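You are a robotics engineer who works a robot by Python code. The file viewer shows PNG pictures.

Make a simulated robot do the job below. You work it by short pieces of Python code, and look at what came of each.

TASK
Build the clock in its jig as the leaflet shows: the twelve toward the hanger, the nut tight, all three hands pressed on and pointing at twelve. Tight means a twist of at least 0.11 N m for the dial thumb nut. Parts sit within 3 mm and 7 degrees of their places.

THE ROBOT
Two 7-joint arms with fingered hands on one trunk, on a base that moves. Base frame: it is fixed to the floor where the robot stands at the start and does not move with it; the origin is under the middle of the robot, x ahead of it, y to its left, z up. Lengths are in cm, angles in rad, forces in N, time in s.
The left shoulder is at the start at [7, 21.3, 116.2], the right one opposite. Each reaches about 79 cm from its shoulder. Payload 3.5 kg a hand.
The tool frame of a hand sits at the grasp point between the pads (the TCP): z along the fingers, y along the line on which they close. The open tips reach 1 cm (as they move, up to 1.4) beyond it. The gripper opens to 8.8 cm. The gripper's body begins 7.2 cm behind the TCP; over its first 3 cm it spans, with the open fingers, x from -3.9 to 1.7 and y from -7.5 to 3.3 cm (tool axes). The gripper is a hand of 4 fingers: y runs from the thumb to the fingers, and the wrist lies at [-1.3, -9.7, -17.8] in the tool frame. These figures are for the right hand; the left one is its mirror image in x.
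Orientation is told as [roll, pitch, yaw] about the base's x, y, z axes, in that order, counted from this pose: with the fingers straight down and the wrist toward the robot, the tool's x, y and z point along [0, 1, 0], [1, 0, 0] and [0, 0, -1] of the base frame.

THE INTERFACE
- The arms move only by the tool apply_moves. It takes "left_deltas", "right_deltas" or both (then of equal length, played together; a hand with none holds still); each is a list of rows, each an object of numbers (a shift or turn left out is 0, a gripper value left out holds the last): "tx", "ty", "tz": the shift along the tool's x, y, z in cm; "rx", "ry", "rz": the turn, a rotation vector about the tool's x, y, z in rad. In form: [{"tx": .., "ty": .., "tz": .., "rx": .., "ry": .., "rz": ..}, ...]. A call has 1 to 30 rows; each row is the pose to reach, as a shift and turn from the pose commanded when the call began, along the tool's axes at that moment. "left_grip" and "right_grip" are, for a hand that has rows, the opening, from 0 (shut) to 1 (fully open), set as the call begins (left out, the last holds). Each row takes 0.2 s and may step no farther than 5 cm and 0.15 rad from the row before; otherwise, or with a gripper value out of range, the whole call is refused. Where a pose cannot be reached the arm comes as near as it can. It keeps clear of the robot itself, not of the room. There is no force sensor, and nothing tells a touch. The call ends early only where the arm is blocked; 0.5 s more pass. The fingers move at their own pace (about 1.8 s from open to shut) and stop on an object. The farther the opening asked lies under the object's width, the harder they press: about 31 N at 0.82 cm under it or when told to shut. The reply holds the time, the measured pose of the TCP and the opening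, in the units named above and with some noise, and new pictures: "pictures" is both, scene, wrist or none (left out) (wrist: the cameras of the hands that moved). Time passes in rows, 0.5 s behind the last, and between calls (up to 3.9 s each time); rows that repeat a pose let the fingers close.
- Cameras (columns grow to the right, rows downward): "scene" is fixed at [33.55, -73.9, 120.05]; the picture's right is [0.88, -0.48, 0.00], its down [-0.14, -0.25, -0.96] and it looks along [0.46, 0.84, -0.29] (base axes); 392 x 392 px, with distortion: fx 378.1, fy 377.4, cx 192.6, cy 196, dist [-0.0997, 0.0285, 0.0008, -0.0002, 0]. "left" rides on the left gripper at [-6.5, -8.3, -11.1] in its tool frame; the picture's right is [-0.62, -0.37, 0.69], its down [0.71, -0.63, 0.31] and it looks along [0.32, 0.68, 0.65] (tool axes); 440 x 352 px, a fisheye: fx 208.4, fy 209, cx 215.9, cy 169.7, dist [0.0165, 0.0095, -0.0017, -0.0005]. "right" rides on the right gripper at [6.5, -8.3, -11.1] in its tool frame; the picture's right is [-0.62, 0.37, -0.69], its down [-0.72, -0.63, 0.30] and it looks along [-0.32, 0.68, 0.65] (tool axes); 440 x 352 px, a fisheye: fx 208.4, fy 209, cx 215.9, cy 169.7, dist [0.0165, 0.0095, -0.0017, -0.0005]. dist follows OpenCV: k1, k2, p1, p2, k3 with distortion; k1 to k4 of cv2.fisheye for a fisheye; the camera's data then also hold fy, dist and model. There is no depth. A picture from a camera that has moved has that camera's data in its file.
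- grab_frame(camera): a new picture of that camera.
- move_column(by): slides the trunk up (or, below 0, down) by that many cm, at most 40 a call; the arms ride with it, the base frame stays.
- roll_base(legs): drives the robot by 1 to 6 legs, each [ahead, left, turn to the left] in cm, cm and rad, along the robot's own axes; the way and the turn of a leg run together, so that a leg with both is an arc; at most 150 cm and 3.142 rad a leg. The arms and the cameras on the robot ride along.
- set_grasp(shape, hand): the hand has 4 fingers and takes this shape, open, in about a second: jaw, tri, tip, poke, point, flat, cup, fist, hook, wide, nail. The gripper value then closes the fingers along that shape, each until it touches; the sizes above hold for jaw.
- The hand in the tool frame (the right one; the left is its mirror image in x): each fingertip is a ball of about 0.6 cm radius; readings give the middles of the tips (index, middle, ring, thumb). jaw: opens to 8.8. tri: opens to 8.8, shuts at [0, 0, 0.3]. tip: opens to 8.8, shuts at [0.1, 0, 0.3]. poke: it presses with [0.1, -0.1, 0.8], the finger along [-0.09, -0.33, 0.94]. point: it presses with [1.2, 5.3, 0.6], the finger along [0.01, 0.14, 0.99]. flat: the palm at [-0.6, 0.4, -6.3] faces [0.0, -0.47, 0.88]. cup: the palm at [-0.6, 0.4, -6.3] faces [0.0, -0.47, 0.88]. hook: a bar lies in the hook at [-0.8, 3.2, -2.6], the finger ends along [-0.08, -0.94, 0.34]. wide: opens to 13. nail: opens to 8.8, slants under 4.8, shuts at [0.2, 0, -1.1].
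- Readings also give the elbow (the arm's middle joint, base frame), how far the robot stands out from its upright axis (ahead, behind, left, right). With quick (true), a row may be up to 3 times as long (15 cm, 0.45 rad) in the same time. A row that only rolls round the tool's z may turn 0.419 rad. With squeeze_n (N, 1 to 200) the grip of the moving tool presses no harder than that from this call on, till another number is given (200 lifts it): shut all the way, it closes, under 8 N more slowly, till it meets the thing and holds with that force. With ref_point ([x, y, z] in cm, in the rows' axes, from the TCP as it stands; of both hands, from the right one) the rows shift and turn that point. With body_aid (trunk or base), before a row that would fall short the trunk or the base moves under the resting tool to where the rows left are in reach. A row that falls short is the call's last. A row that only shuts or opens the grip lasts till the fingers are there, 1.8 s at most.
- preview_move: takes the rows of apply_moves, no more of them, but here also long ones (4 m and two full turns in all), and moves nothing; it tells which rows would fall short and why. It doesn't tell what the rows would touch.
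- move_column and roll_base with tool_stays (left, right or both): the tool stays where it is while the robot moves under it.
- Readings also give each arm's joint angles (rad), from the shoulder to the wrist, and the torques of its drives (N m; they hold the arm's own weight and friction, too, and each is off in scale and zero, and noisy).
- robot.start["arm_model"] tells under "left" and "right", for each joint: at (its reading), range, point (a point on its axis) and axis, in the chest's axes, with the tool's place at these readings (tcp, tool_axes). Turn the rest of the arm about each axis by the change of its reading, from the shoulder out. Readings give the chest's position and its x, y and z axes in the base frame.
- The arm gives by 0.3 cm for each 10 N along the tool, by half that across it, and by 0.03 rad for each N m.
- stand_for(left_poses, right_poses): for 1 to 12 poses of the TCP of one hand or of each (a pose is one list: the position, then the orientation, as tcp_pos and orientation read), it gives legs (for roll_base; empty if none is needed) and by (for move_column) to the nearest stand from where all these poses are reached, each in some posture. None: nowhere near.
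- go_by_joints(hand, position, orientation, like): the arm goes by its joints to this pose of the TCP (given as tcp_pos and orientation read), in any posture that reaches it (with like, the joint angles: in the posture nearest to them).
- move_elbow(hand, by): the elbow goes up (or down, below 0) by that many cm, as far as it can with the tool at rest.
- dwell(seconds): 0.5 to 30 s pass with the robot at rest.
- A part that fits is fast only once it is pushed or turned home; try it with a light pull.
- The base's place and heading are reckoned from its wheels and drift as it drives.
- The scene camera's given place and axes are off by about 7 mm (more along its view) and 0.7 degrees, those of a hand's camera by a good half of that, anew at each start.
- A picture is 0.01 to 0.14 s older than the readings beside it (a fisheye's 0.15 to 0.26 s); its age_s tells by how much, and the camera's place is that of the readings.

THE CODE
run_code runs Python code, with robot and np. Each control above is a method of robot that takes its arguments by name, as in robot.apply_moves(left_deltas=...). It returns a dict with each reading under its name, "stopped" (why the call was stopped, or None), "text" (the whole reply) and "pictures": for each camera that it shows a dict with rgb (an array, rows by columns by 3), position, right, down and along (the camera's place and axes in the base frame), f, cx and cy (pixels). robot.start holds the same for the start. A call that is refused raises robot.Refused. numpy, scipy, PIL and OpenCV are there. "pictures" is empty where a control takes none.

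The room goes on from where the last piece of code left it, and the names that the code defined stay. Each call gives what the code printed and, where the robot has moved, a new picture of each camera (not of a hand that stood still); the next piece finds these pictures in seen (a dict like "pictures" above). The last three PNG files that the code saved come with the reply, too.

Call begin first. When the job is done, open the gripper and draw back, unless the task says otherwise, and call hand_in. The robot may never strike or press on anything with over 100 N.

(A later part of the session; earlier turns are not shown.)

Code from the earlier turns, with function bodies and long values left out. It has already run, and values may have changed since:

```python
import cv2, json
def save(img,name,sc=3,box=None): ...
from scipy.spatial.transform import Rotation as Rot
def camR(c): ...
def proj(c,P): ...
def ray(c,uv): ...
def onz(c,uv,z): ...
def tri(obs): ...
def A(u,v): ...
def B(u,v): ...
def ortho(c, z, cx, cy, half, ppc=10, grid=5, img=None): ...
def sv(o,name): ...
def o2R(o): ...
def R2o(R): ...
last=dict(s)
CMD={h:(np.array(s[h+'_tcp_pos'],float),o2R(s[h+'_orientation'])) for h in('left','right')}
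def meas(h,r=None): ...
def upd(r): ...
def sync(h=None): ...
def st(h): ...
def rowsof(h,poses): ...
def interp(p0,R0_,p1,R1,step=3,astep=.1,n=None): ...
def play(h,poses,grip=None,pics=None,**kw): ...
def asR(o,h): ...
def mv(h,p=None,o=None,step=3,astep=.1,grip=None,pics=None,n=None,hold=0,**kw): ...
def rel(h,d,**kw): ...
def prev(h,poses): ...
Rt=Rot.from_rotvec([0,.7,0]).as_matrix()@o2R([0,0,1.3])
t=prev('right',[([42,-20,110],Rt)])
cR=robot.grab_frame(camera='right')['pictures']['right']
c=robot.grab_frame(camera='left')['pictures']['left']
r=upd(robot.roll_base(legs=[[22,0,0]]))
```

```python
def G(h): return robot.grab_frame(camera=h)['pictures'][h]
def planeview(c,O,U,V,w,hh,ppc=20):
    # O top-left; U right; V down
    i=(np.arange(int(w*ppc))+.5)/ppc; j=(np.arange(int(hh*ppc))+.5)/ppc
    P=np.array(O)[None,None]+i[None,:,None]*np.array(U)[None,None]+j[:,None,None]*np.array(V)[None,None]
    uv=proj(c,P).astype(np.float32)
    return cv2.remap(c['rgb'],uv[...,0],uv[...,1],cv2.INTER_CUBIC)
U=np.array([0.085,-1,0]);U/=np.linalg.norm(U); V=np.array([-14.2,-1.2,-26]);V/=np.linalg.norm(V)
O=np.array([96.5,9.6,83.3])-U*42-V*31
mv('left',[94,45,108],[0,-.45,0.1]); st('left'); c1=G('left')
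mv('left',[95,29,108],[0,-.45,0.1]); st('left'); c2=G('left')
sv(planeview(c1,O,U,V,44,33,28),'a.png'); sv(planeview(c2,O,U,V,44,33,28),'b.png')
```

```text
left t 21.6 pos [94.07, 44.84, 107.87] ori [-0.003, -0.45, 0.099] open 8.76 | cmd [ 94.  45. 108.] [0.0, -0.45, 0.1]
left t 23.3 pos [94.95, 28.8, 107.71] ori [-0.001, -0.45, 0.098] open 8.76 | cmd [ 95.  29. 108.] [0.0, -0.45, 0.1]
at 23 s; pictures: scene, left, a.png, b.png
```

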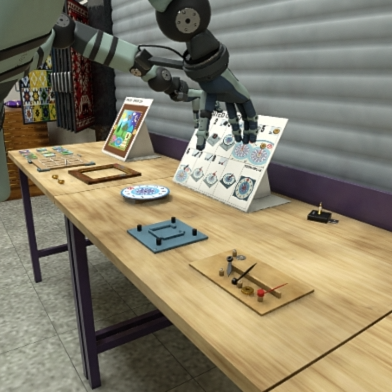

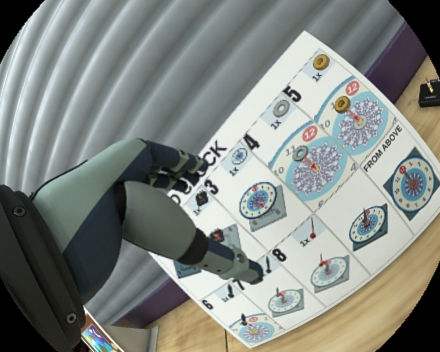

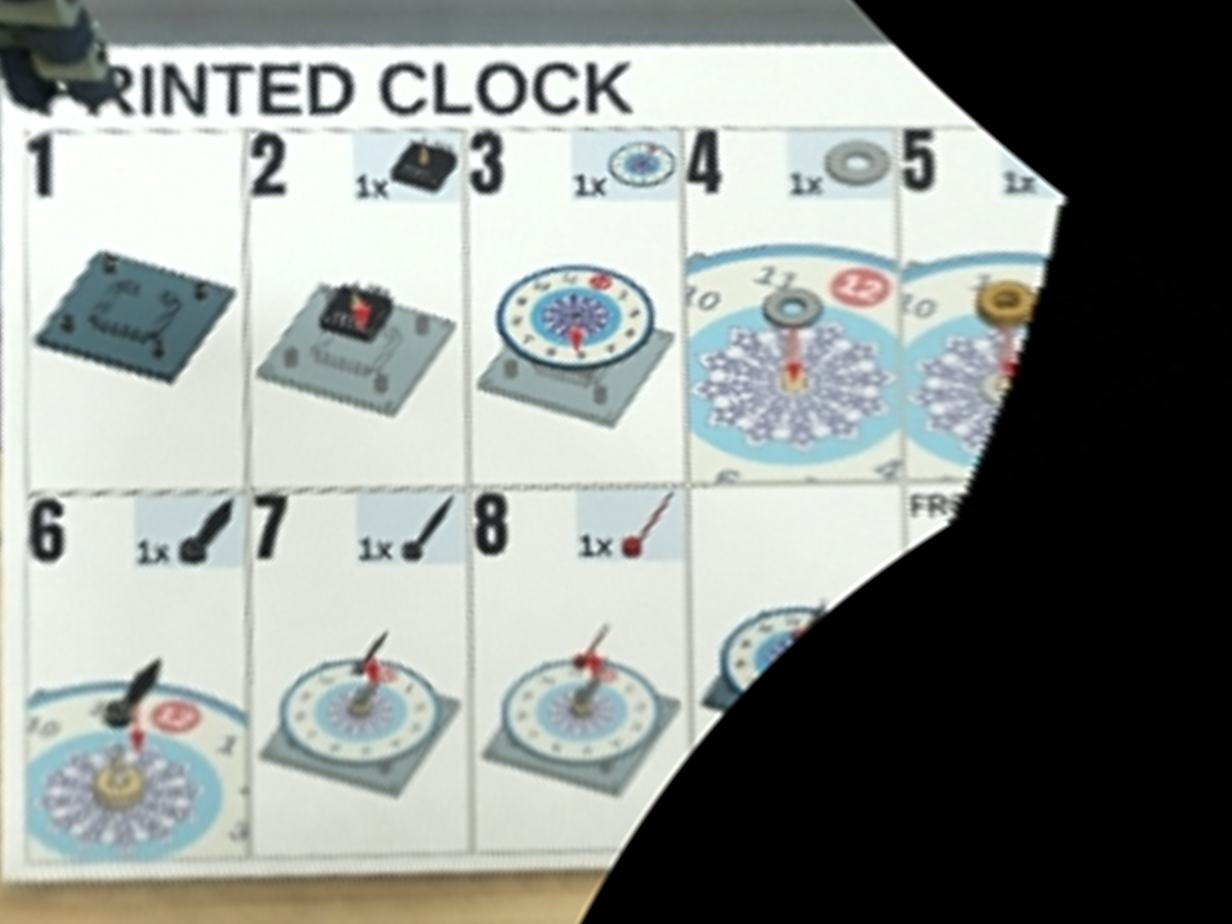

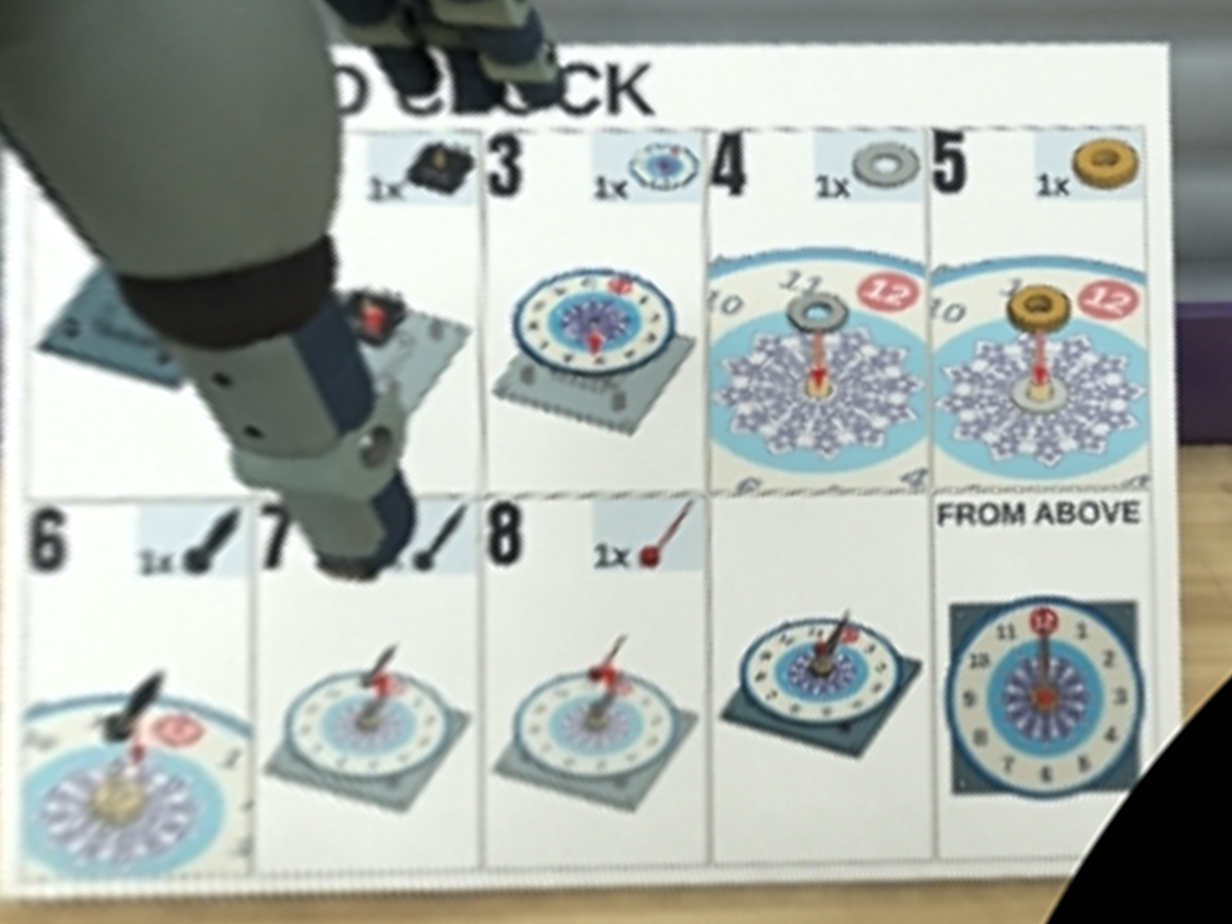

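```python
mv('left',[80,29,108],[0,-.2,0.1])
X=[]
for i in range(6):
    r=upd(robot.dwell(seconds=0.5)); X.append(list(r['left_tcp_pos'])+list(np.array(r['left_orientation'])*100)+list(r['right_tcp_pos'])+list(r['robot x, y, heading'])+list(r['chest position']))
print(np.array(X))
r=robot.grab_frame(camera='left'); print(r.keys()); print(r['text'])
for i in range(3):
    c=G('left'); print(np.round(c['position'],3).tolist(),np.round(c['along'],4).tolist())
print(CMD['left'])
```

```text
[[ 80.18  29.02 108.08   0.   -20.2    9.7   66.21 -23.62 110.2   22.26  -0.59   0.01  22.43   0.02 116.2 ]
 [ 80.18  29.01 108.08   0.   -20.3    9.7   66.2  -23.62 110.2   22.26  -0.59   0.01  22.43   0.02 116.2 ]
 [ 80.19  29.01 108.08   0.   -20.3    9.7   66.21 -23.62 110.2   22.26  -0.59   0.01  22.44   0.02 116.2 ]
 [ 80.2   29.02 108.08   0.   -20.3    9.7   66.21 -23.62 110.2   22.26  -0.59   0.01  22.44   0.02 116.2 ]
 [ 80.2   29.02 108.08   0.   -20.3    9.7   66.21 -23.62 110.2   22.26  -0.59   0.01  22.44   0.02 116.2 ]
 [ 80.2   29.02 108.08   0.   -20.3    9.7   66.21 -23.62 110.2   22.26  -0.59   0.01  22.44   0.02 116.2 ]]
dict_keys(['stopped', 'text', 'taken', 'pictures'])
taken
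[70.54, 21.56, 117.29] [0.7651, 0.4012, -0.5037]
[70.54, 21.56, 117.29] [0.7651, 0.4012, -0.5037]
[70.54, 21.56, 117.29] [0.7651, 0.4012, -0.5037]
(array([ 80.,  29., 108.]), array([[-0.1 ,  0.98,  0.2 ],
       [ 1.  ,  0.1 ,  0.02],
       [-0.  ,  0.2 , -0.98]]))
at 28 s; pictures: scene, left
```

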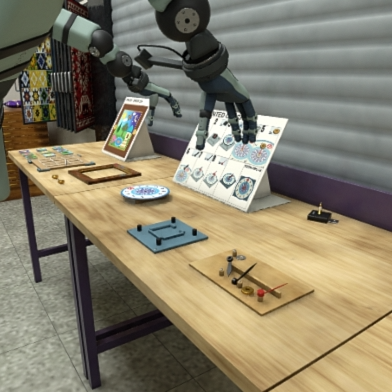

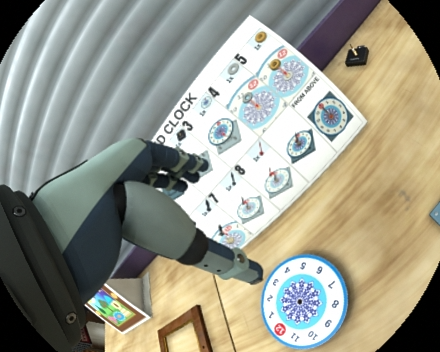

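```python
def pin(c,P,fov=0.5,n=900,up=(0,0,1)):
    # virtual pinhole toward P
    a=np.array(P,float)-c['position']; a/=np.linalg.norm(a); rt=np.cross(a,up); rt/=np.linalg.norm(rt); dn=np.cross(a,rt)
    i=((np.arange(n)+.5)/n-.5)*2*np.tan(fov/2)
    D=a[None,None]+i[None,:,None]*rt+i[:,None,None]*dn
    uv=proj(c,c['position']+D*10).astype(np.float32)
    return cv2.remap(c['rgb'],uv[...,0],uv[...,1],cv2.INTER_CUBIC)
mv('right',[74,-28,92],[0,0,0]); st('right'); b1=G('right')
sv(ortho(b1,83.5,74.5,-21,12,45,2),'a.png')
sv(pin(b1,[73,-22,84],0.9,1100),'b.png')
```

```text
right t 30.3 pos [74.11, -27.9, 91.96] ori [0.0, 0.0, 0.005] open 8.75 | cmd [ 74. -28.  92.] [-0.0, 0.0, -0.0]
at 30 s; pictures: scene, right, a.png, b.png
```

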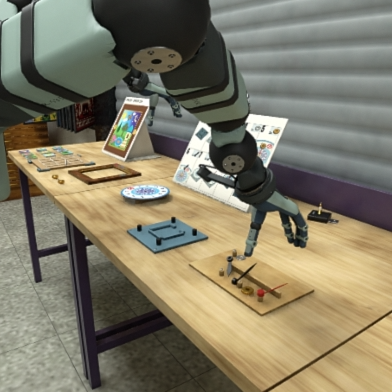

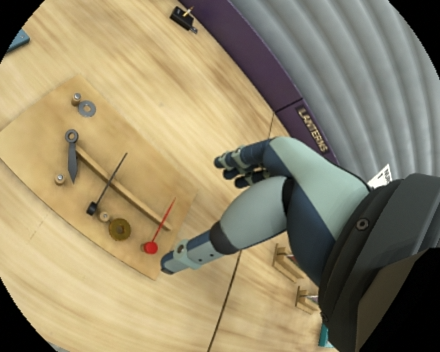

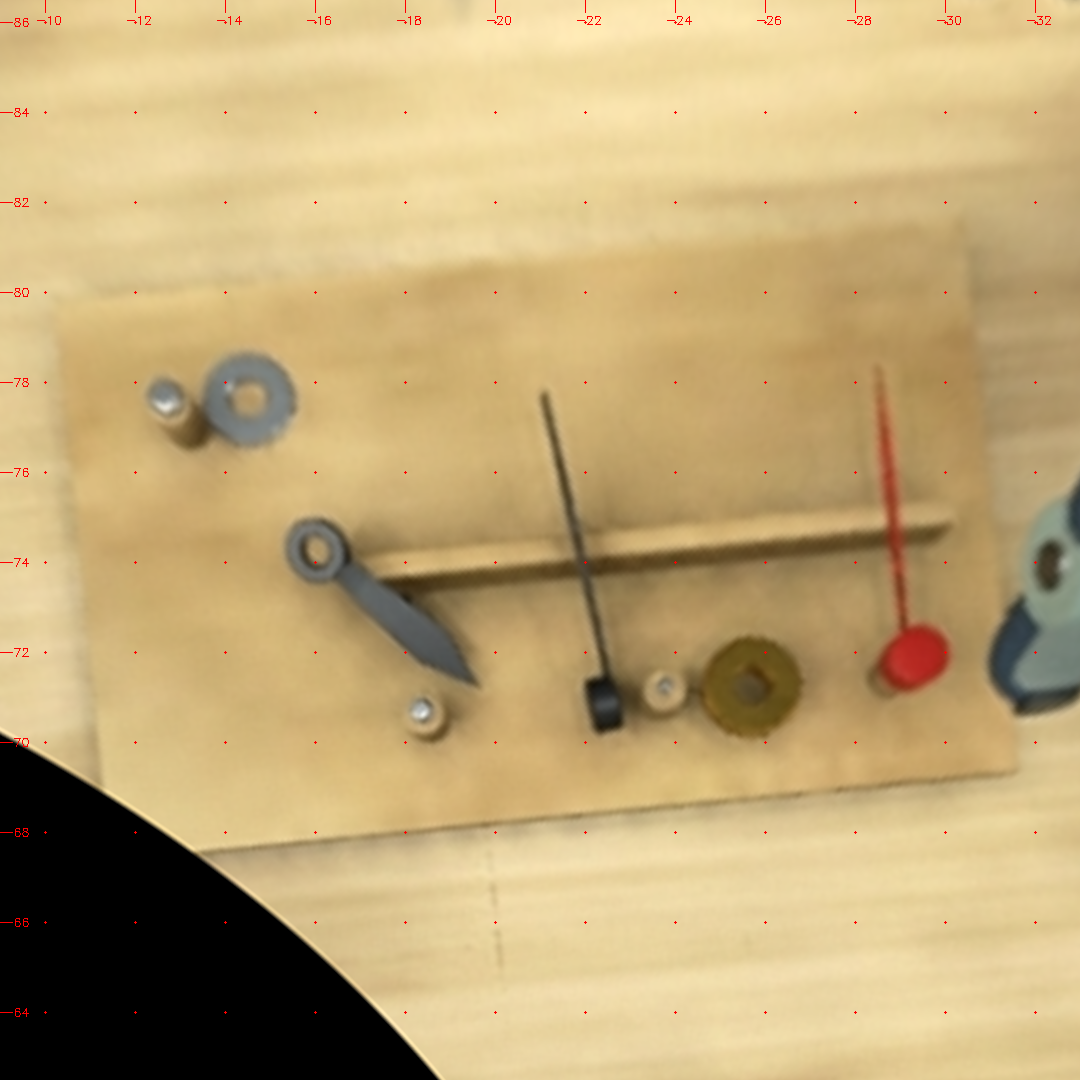

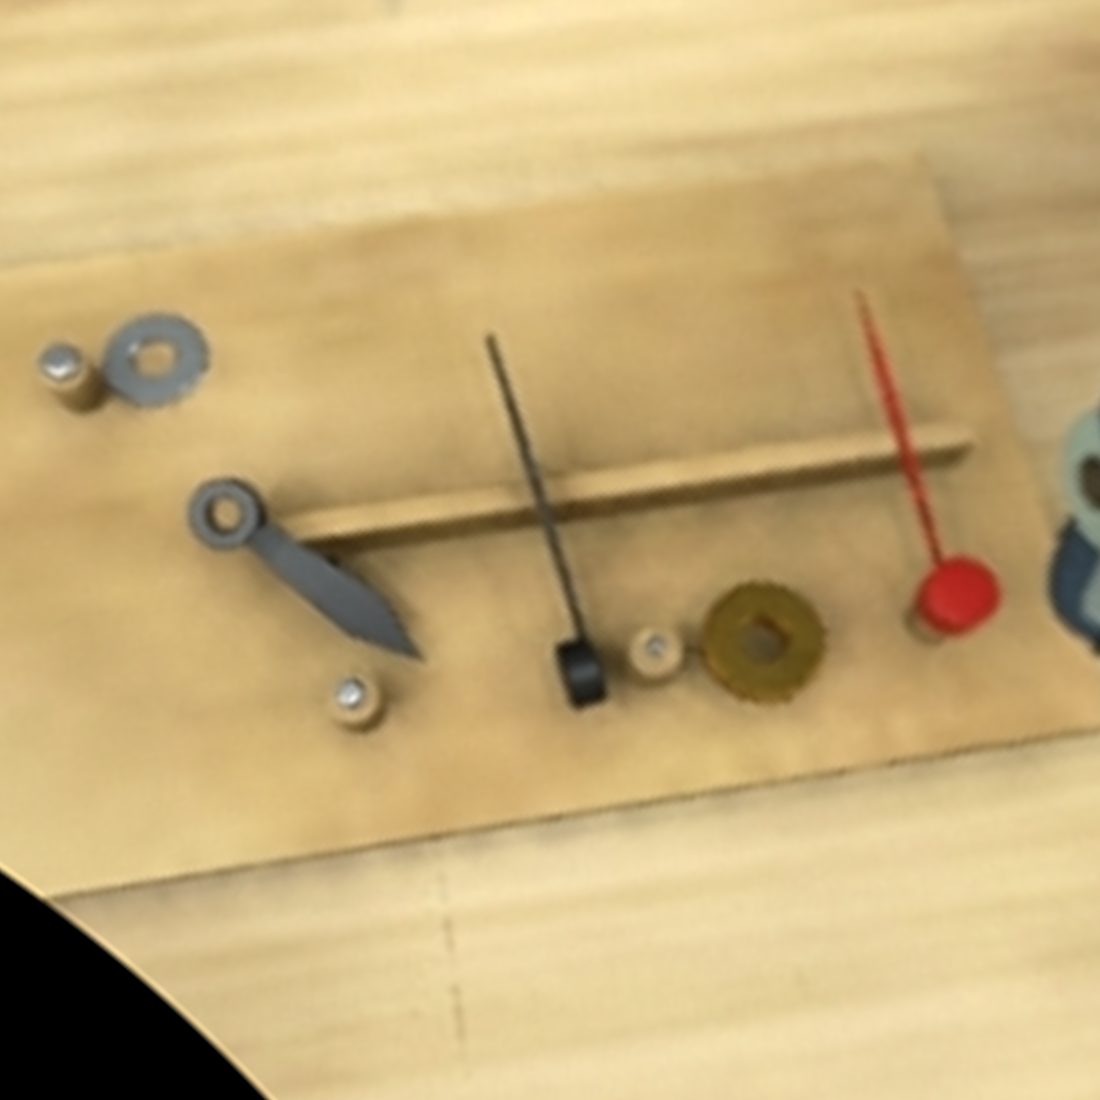

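```python
VB=[b1]
def goshot(h,p,o,**kw):
    t=prev(h,[(p,o)])
    if 'every row' not in t: print(p,o,t); return None
    mv(h,p,o,hold=1,**kw); c=G(h); c['tcp']=meas(h); c['cmd']=CMD[h]; c['q']=list(last[h+'_joint angles']); return c
def tile(ims,cols):
    while len(ims)%cols: ims=ims+[ims[0]*0]
    return np.vstack([np.hstack(ims[i:i+cols]) for i in range(0,len(ims),cols)])
for p,o in [([76,-22,90],[0,0,0]),([76,-22,90],[0,0,.8]),([76,-18,90],[0,0,1.6]),([72,-24,90],[0,0,-.7]),([78,-24,91],[0,-.6,0.2])]:
    c=goshot('right',p,o)
    if c: VB.append(c)
st('right')
sv(tile([pin(c,[72.5,-20,84],0.75,620) for c in VB[1:5]],2),'a.png')
sv(pin(VB[-1],[72.5,-20,84],0.9,1100),'b.png')
```

```text
right t 45.0 pos [78.13, -23.94, 91.01] ori [0.003, -0.606, 0.196] open 8.75 | cmd [ 78. -24.  91.] [0.0, -0.6, 0.2]
at 45 s; pictures: scene, right, a.png, b.png
```

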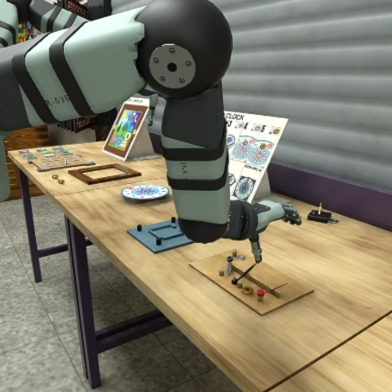

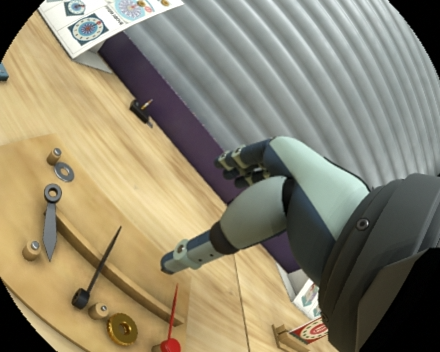

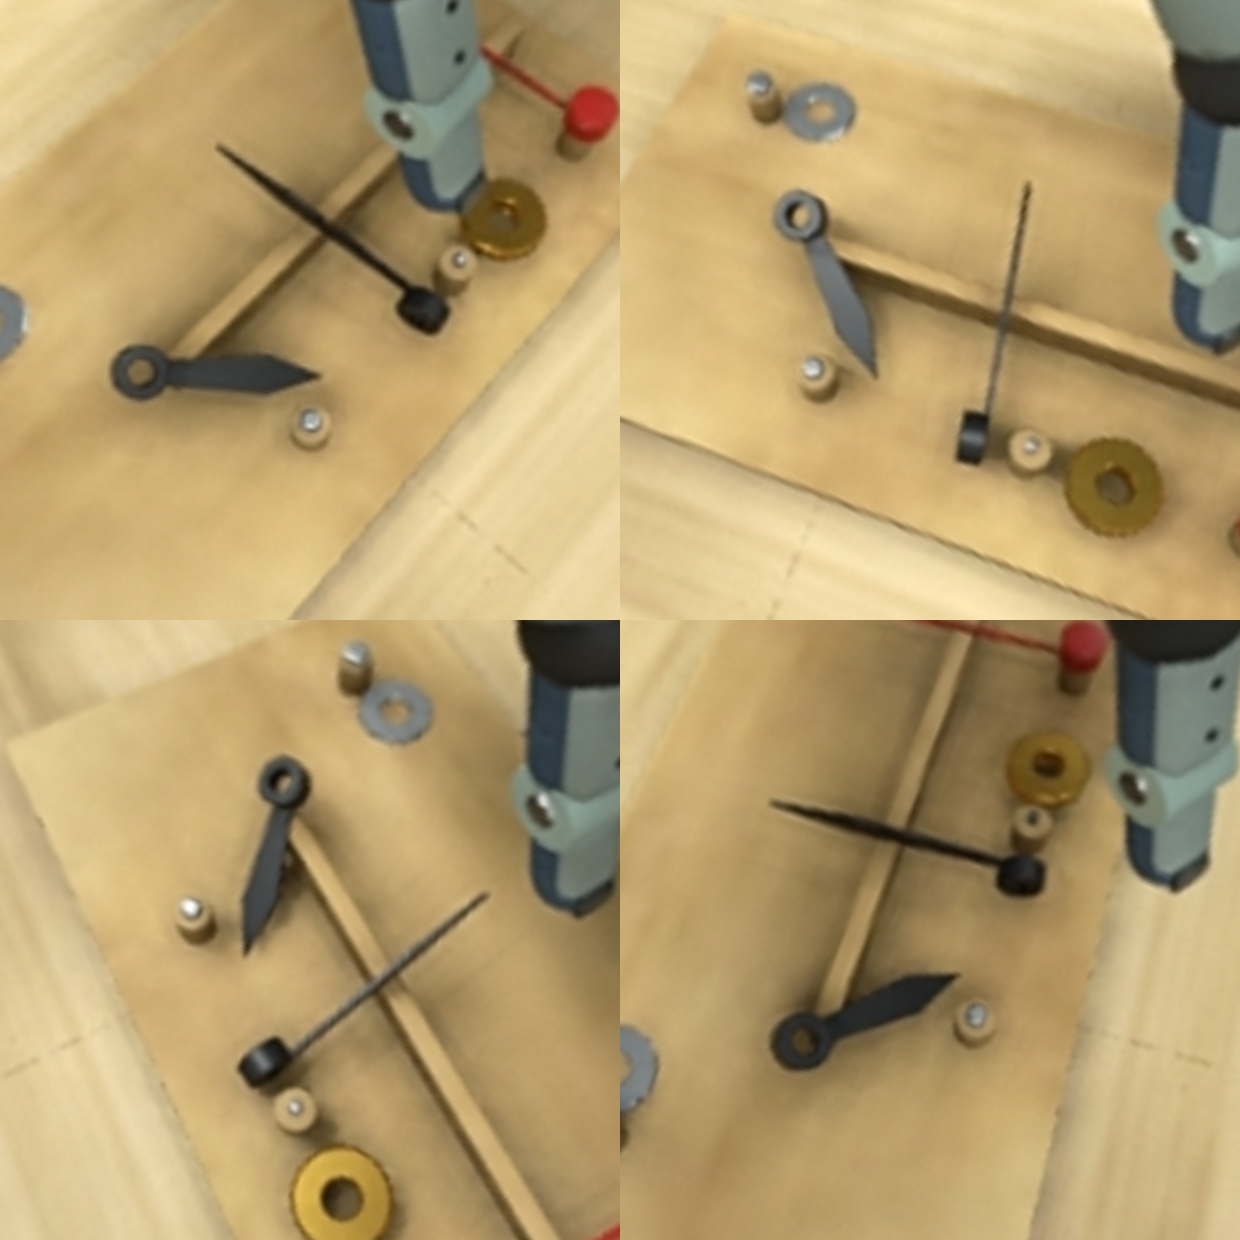

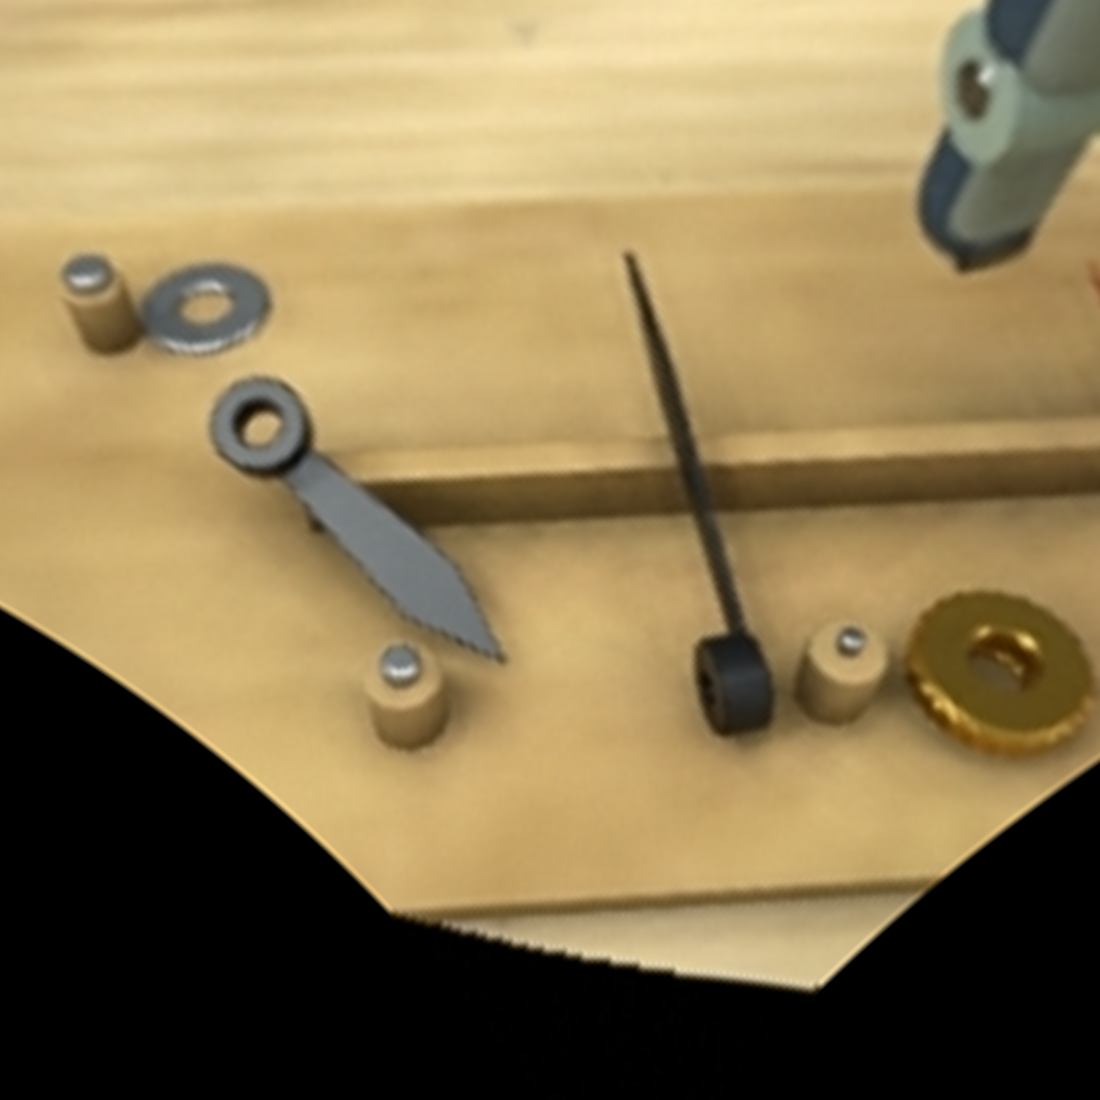

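```python
mv('right',[66,-28,102],[0,0,0.3])
VD=[]
for p,o in [([80,44,98],[0,0,0]),([78,44,95],[0,0,.5]),([80,36,95],[0,0,-.7]),([76,32,96],[0,0,-1.4]),([72,38,94],[0,-.4,-.3]),([78,40,96],[.4,0,-.3]),([78,44,97],[-.35,0,-.3]),([80,40,97],[0,.35,-.3])]:
    c=goshot('left',p,o)
    if c: VD.append(c)
st('left')
sv(tile([ortho(c,85.5,77,38,11,18,5) for c in VD],3),'a.png')
sv(tile([c['rgb'] for c in VD],3),'b.png')
```

```text
left t 64.5 pos [80.1, 39.93, 96.96] ori [-0.004, 0.355, -0.301] open 8.76 | cmd [80. 40. 97.] [-0.0, 0.35, -0.3]
at 64 s; pictures: scene, right, left, a.png, b.png
```

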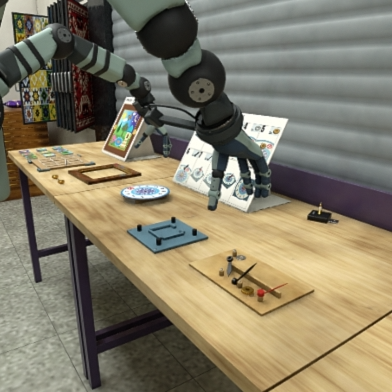

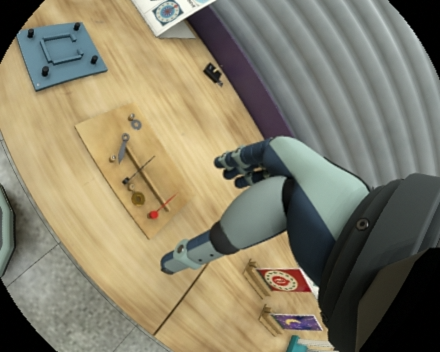

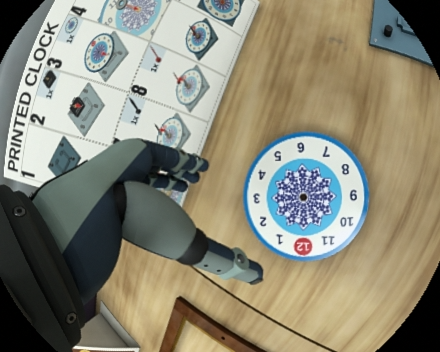

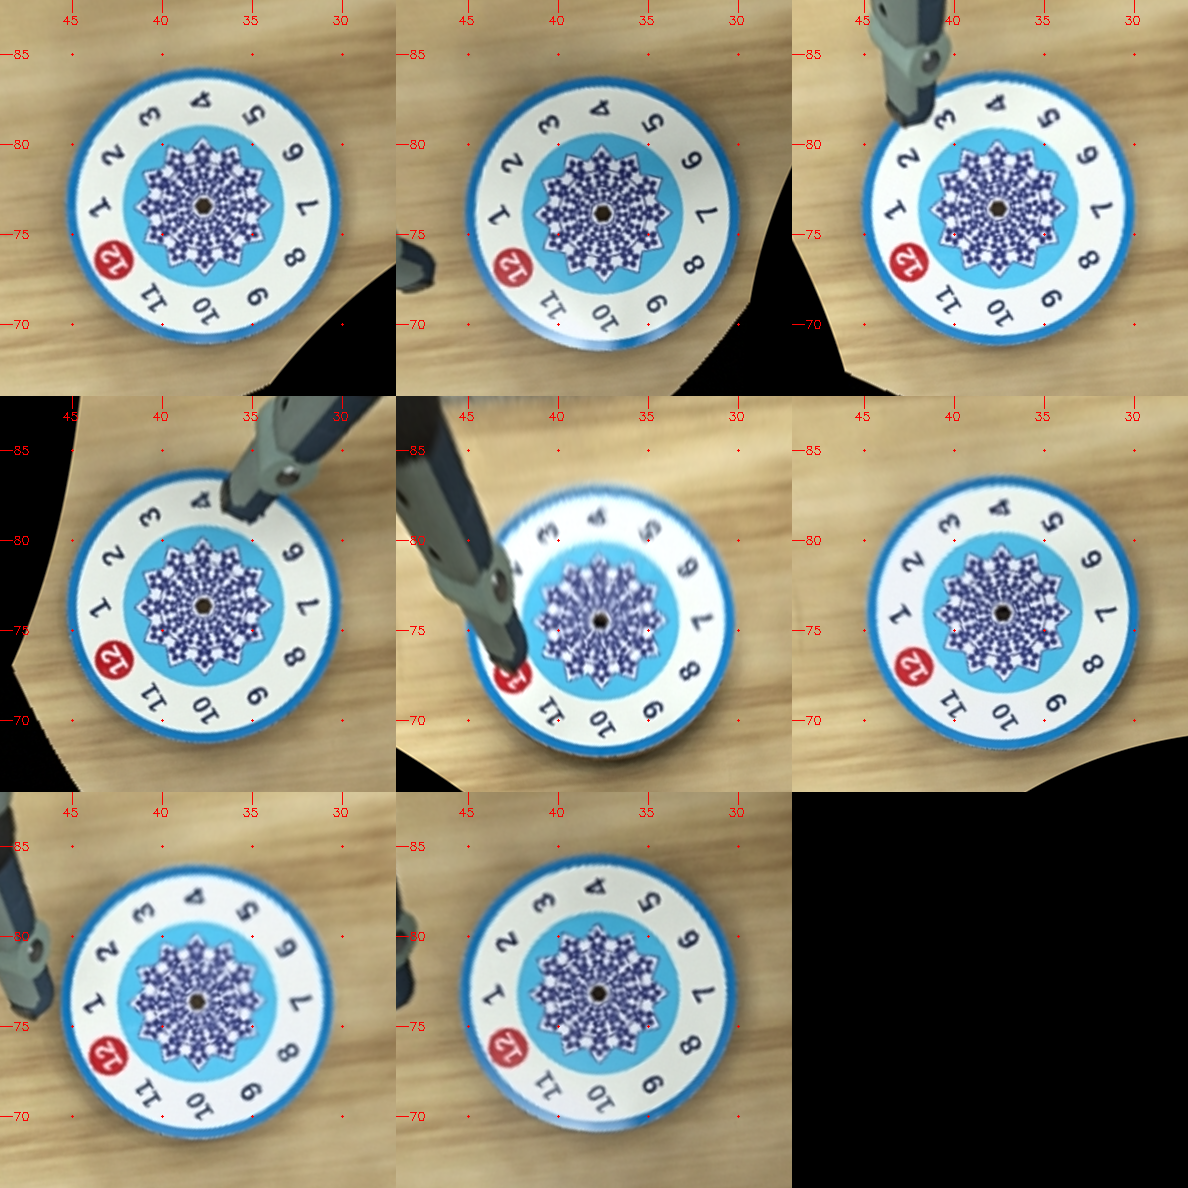

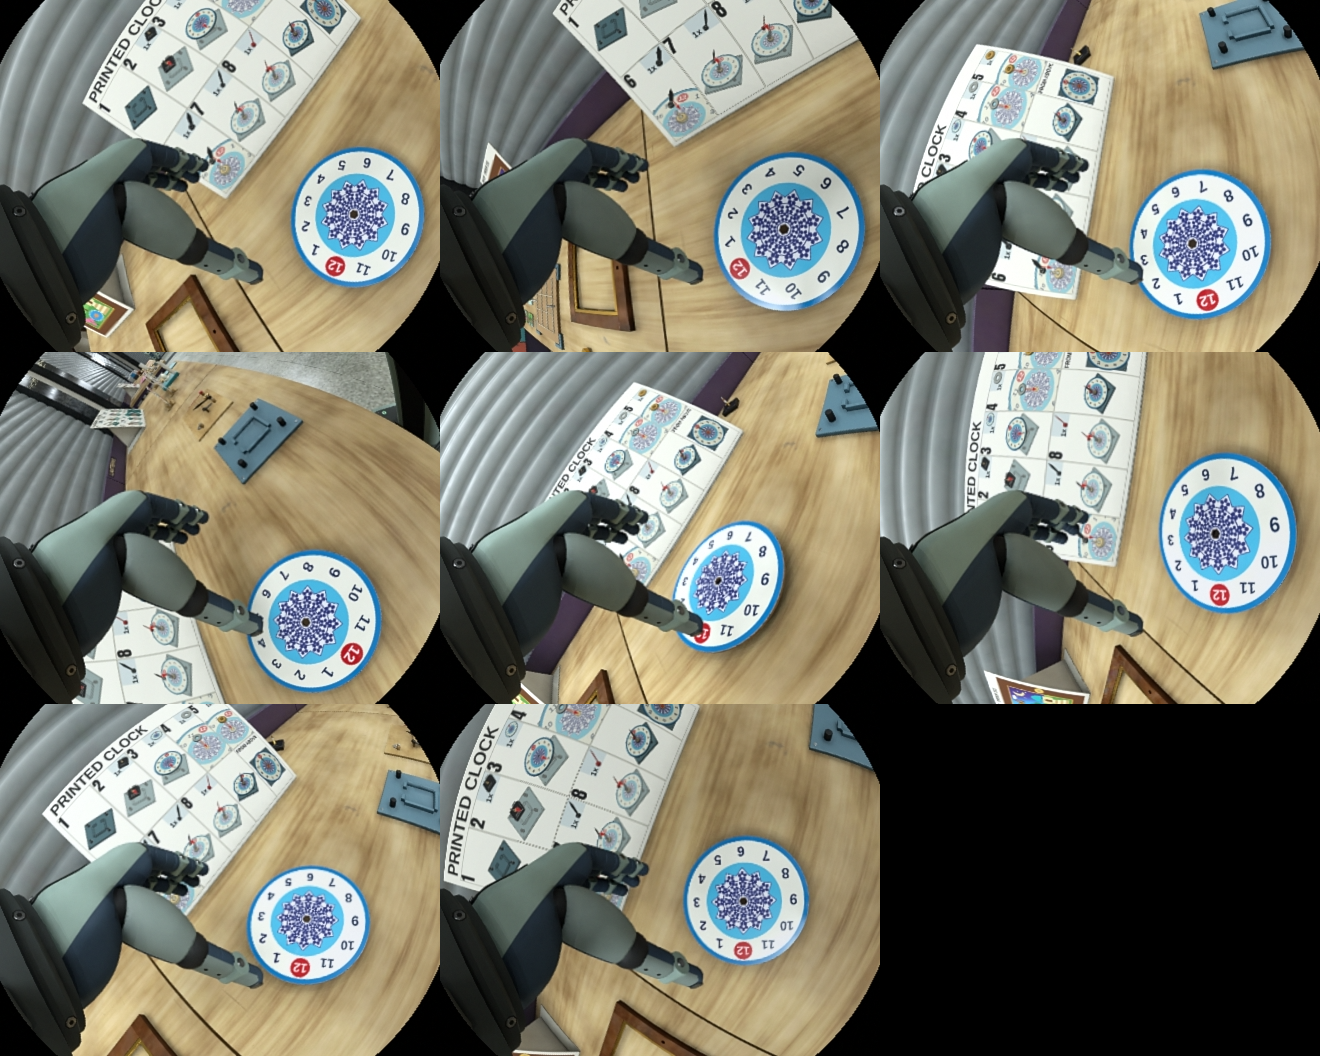

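```python
from scipy.optimize import least_squares
def gray(o): return cv2.cvtColor(o,cv2.COLOR_RGB2GRAY).astype(np.float32)
def subpk(R):
    _,m,_,(x,y)=cv2.minMaxLoc(R)
    if x in(0,R.shape[1]-1) or y in (0,R.shape[0]-1): return None
    f=lambda a,b,c:(a-c)/(2*(a-2*b+c))
    return x+f(R[y,x-1],R[y,x],R[y,x+1]),y+f(R[y-1,x],R[y,x],R[y+1,x]),m
def o2w(px,py,z,cx,cy,half,ppc): return np.array([cx+half-(py+.5)/ppc,cy+half-(px+.5)/ppc,z])
def w2o(P,cx,cy,half,ppc): return np.array([(cy+half-P[1])*ppc-.5,(cx+half-P[0])*ppc-.5])
def match_plane(views,z,cx,cy,pts,half=10,ppc=25,pw=22,sr=28,thr=.85):
    Os=[cv2.GaussianBlur(gray(ortho(c,z,cx,cy,half,ppc,0)),(0,0),1.2) for c in views]; obs=[]
    for j,P in enumerate(pts):
        x,y=np.round(w2o(P,cx,cy,half,ppc)).astype(int); T=Os[0][y-pw:y+pw+1,x-pw:x+pw+1]
        for i,Oi in enumerate(Os):
            R=cv2.matchTemplate(Oi[y-pw-sr:y+pw+sr+1,x-pw-sr:x+pw+sr+1],T,cv2.TM_CCOEFF_NORMED); k=subpk(R)
            if k and k[2]>thr: obs.append((i,j,proj(views[i],o2w(x-sr+k[0],y-sr+k[1],z,cx,cy,half,ppc))))
    return obs
dc=np.array([76.6,37.7])
pts=[dc+5.75*np.array([np.cos(a),np.sin(a)]) for a in np.radians(121+30*np.arange(12))]+[dc+3.2*np.array([np.cos(a),np.sin(a)]) for a in np.radians(1+30*np.arange(12))]+[dc]
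obs=match_plane(VD,85.5,76.5,37.7,pts,pw=20,sr=30); print(len(obs),np.bincount([o[0] for o in obs]))
def withpose(c,pos,Rc):
    d=dict(c); d['position']=pos; d['right'],d['down'],d['along']=Rc; return d
def corr(c,x,e=None):
    # x: mount correction in camera axes (t, rv); e: per-view correction in the world (t, rv about the camera)
    Rc=camR(c); pos=c['position']+Rc.T@x[:3]; R2=(Rc.T@Rot.from_rotvec(x[3:6]).as_matrix())
    if e is not None: pos=pos+e[:3]; R2=Rot.from_rotvec(e[3:]).as_matrix()@R2
    return withpose(c,pos,R2.T)
def BA(views,obs,pts,z,sp=.1,sa=.003,spx=.15,usecmd=False,plane=True):
    n=len(views);m=len(pts); vs=views
    if usecmd:
        vs=[]
        for c in views:
            (pm,Rm),(pc,Rc)=c['tcp'],c['cmd']; D=Rc@Rm.T
            vs.append(withpose(c,pc+D@(c['position']-pm),(D@camR(c).T).T))
    I=np.array([o[0] for o in obs]);J=np.array([o[1] for o in obs]);UV=np.array([o[2] for o in obs])
    def f(v):
        x=v[:6];E=v[6:6+6*n].reshape(n,6);P=v[6+6*n:].reshape(m,3); res=[]
        for i in range(n):
            k=I==i; res.append(((proj(corr(vs[i],x,E[i]),P[J[k]])-UV[k])/spx).ravel())
        res+= [(E[:,:3]/sp).ravel(),(E[:,3:]/sa).ravel(),x[:3]/.4,x[3:]/.01]
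        if plane: res.append((P[:,2]-P[:,2].mean())/.01)
        return np.concatenate(res)
    v0=np.concatenate([np.zeros(6+6*n),np.array([[p[0],p[1],z if len(p)==2 else p[2]] for p in pts]).ravel()])
    r=least_squares(f,v0,loss='soft_l1',x_scale='jac'); v=r.x
    res=f(v)[:2*len(obs)]*spx; cov=np.linalg.pinv(r.jac.T@r.jac)
    print('cost',round(r.cost,1),'rms px',res.std().round(3),'med',np.median(abs(res)).round(3),'mount',v[:3],np.degrees(v[3:6]),'sd',np.sqrt(np.diag(cov))[:3])
    return v[:6],v[6:6+6*n].reshape(n,6),v[6+6*n:].reshape(m,3)
for u in (False,True):
    x,E,P=BA(VD,obs,pts,85.5,usecmd=u); print(np.c_[E[:,:3],np.degrees(E[:,3:])]); print(P[-1])
print(np.array([np.r_[c['tcp'][0]-c['cmd'][0],np.degrees(Rot.from_matrix(c['tcp'][1]@c['cmd'][1].T).as_rotvec())] for c in VD]))
```

```text
195 [25 25 24 24 22 25 25 25]
cost 18.7 rms px 0.036 med 0.022 mount [ 0.17 -0.13  0.3 ] [0.08 0.63 0.32] sd [0.17 0.13 0.21]
[[-0.12 -0.   -0.01 -0.02  0.09  0.01]
 [ 0.15 -0.   -0.05 -0.04 -0.12 -0.01]
 [-0.04  0.03  0.04  0.08  0.01  0.18]
 [ 0.07 -0.05 -0.01  0.   -0.08  0.03]
 [-0.05 -0.01  0.02 -0.02 -0.06  0.01]
 [ 0.18  0.05  0.03  0.1  -0.03 -0.12]
 [ 0.01  0.06  0.07 -0.04  0.   -0.02]
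 [-0.1  -0.08 -0.1  -0.11  0.14 -0.06]]
[76.6  37.45 84.37]
cost 26.2 rms px 0.037 med 0.023 mount [ 0.27 -0.05  0.38] [0.03 0.57 0.19] sd [0.22 0.16 0.27]
[[ 0.01 -0.05  0.01 -0.05  0.01  0.23]
 [ 0.09 -0.01 -0.03 -0.09 -0.12 -0.01]
 [-0.09  0.05  0.13  0.28  0.1   0.29]
 [ 0.13 -0.08 -0.08 -0.04 -0.09 -0.06]
 [-0.06 -0.03  0.07 -0.09 -0.06  0.02]
 [ 0.09  0.27 -0.    0.17 -0.05 -0.13]
 [-0.02  0.17  0.03  0.05 -0.08 -0.1 ]
 [-0.12 -0.11 -0.11 -0.15  0.32 -0.05]]
[76.41 37.53 84.44]
[[ 0.29 -0.08  0.   -0.06 -0.    0.23]
 [ 0.09 -0.09 -0.05 -0.18 -0.03  0.  ]
 [ 0.09  0.02  0.03  0.15  0.18  0.11]
 [ 0.19 -0.06 -0.09 -0.24  0.02 -0.11]
 [ 0.08 -0.08 -0.03 -0.22  0.01 -0.03]
 [ 0.03  0.21 -0.06 -0.03 -0.11 -0.06]
 [ 0.05  0.08 -0.07  0.02 -0.31 -0.06]
 [ 0.1  -0.07 -0.04 -0.12  0.34  0.02]]
at 64 s; pictures: none, as the robot has not moved
```

```python
XM={'left':np.array([.19,-.11,.32,*np.radians([.07,.62,.29])]),'right':np.zeros(6)}
def cc(c,h): return corr(c,XM[h])
VJ=[]
for p,o in [([74,12,95],[0,0,0]),([70,2,95],[0,0,-1.2])]:
    c=goshot('left',p,o)
    if c: VJ.append(c)
sv(tile([ortho(cc(c,'left'),82.9,69,5,9,34,2) for c in VJ],2),'a.png')
mv('left',[58,28,106],[0,0,-0.3])
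mv('right',[62,-24,102],[0,0,0.4])
st('left');st('right')
```

```text
left t 74.5 pos [58.22, 27.97, 105.91] ori [0.0, 0.005, -0.306] open 8.76 | cmd [ 58.  28. 106.] [0.0, 0.0, -0.3]
right t 74.5 pos [61.87, -24.13, 101.98] ori [0.0, 0.0, 0.401] open 8.75 | cmd [ 62. -24. 102.] [0.0, 0.0, 0.4]
at 75 s; pictures: scene, right, left, a.png
```

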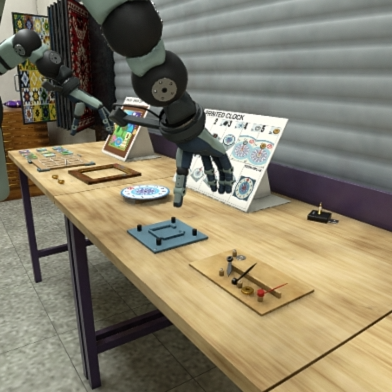

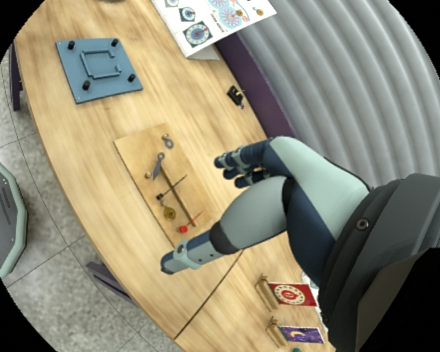

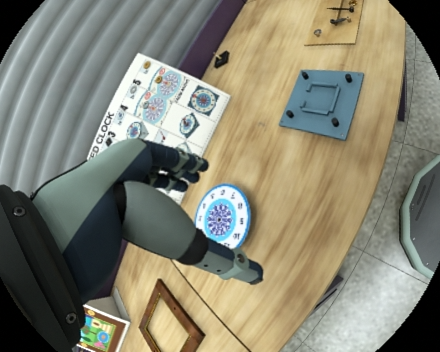

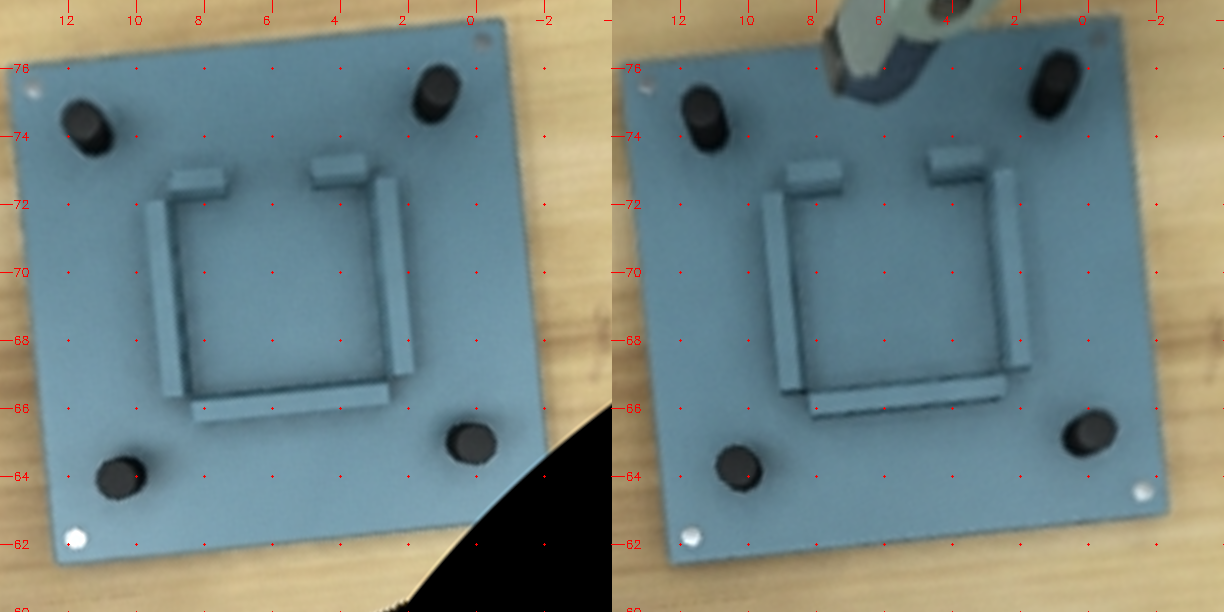

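```python
r=upd(robot.roll_base(legs=[[24,0,0]])); print(r['text']); sync()
```

```text
time_s: 76.9
left_tcp_pos: [82.37, 28.62, 105.83]
left_orientation: [-0.005, 0.004, -0.287]
left_opening: 8.76
left_shape: jaw
left_fingertips: [[-0.46, 4.91, 0.13], [0.92, 4.97, 0.33], [2.3, 5.04, 0.04], [-0.05, -5.03, 0.17]]
left_joint angles: [2.981, 1.421, 0.792, 2.499, 1.33, -0.159, -0.759]
left_joint torques: [5.43, -9.98, 5.6, -2.05, -0.75, 0.24, 0.09]
left_elbow: [55.46, 50.21, 122.05]
right_tcp_pos: [86.38, -23.55, 101.97]
right_orientation: [0.0, 0.002, 0.408]
right_opening: 8.75
right_shape: jaw
right_fingertips: [[0.52, 4.94, 0.19], [-0.89, 5.05, 0.26], [-2.37, 5.1, -0.04], [0.0, -5.01, 0.06]]
right_joint angles: [2.965, 0.18, -0.38, 2.447, -0.36, 0.0, -0.74]
right_joint torques: [9.78, -2.33, 0.42, -3.72, -0.5, 0.44, -0.09]
right_elbow: [61.56, -27.44, 144.18]
trunk travel left (down, up): [-72.5, 11.5]
robot x, y, heading: [46.39, 0.26, 0.015]
stands out: [46.3, 26.5, 57.0, 36.2]
chest position: [46.74, 0.09, 116.21]
chest axes: [[0.9999, 0.015, -0.0031], [-0.015, 0.9999, -0.0006], [0.0031, 0.0007, 1.0]]
at 77 s; pictures: scene, right, left
```

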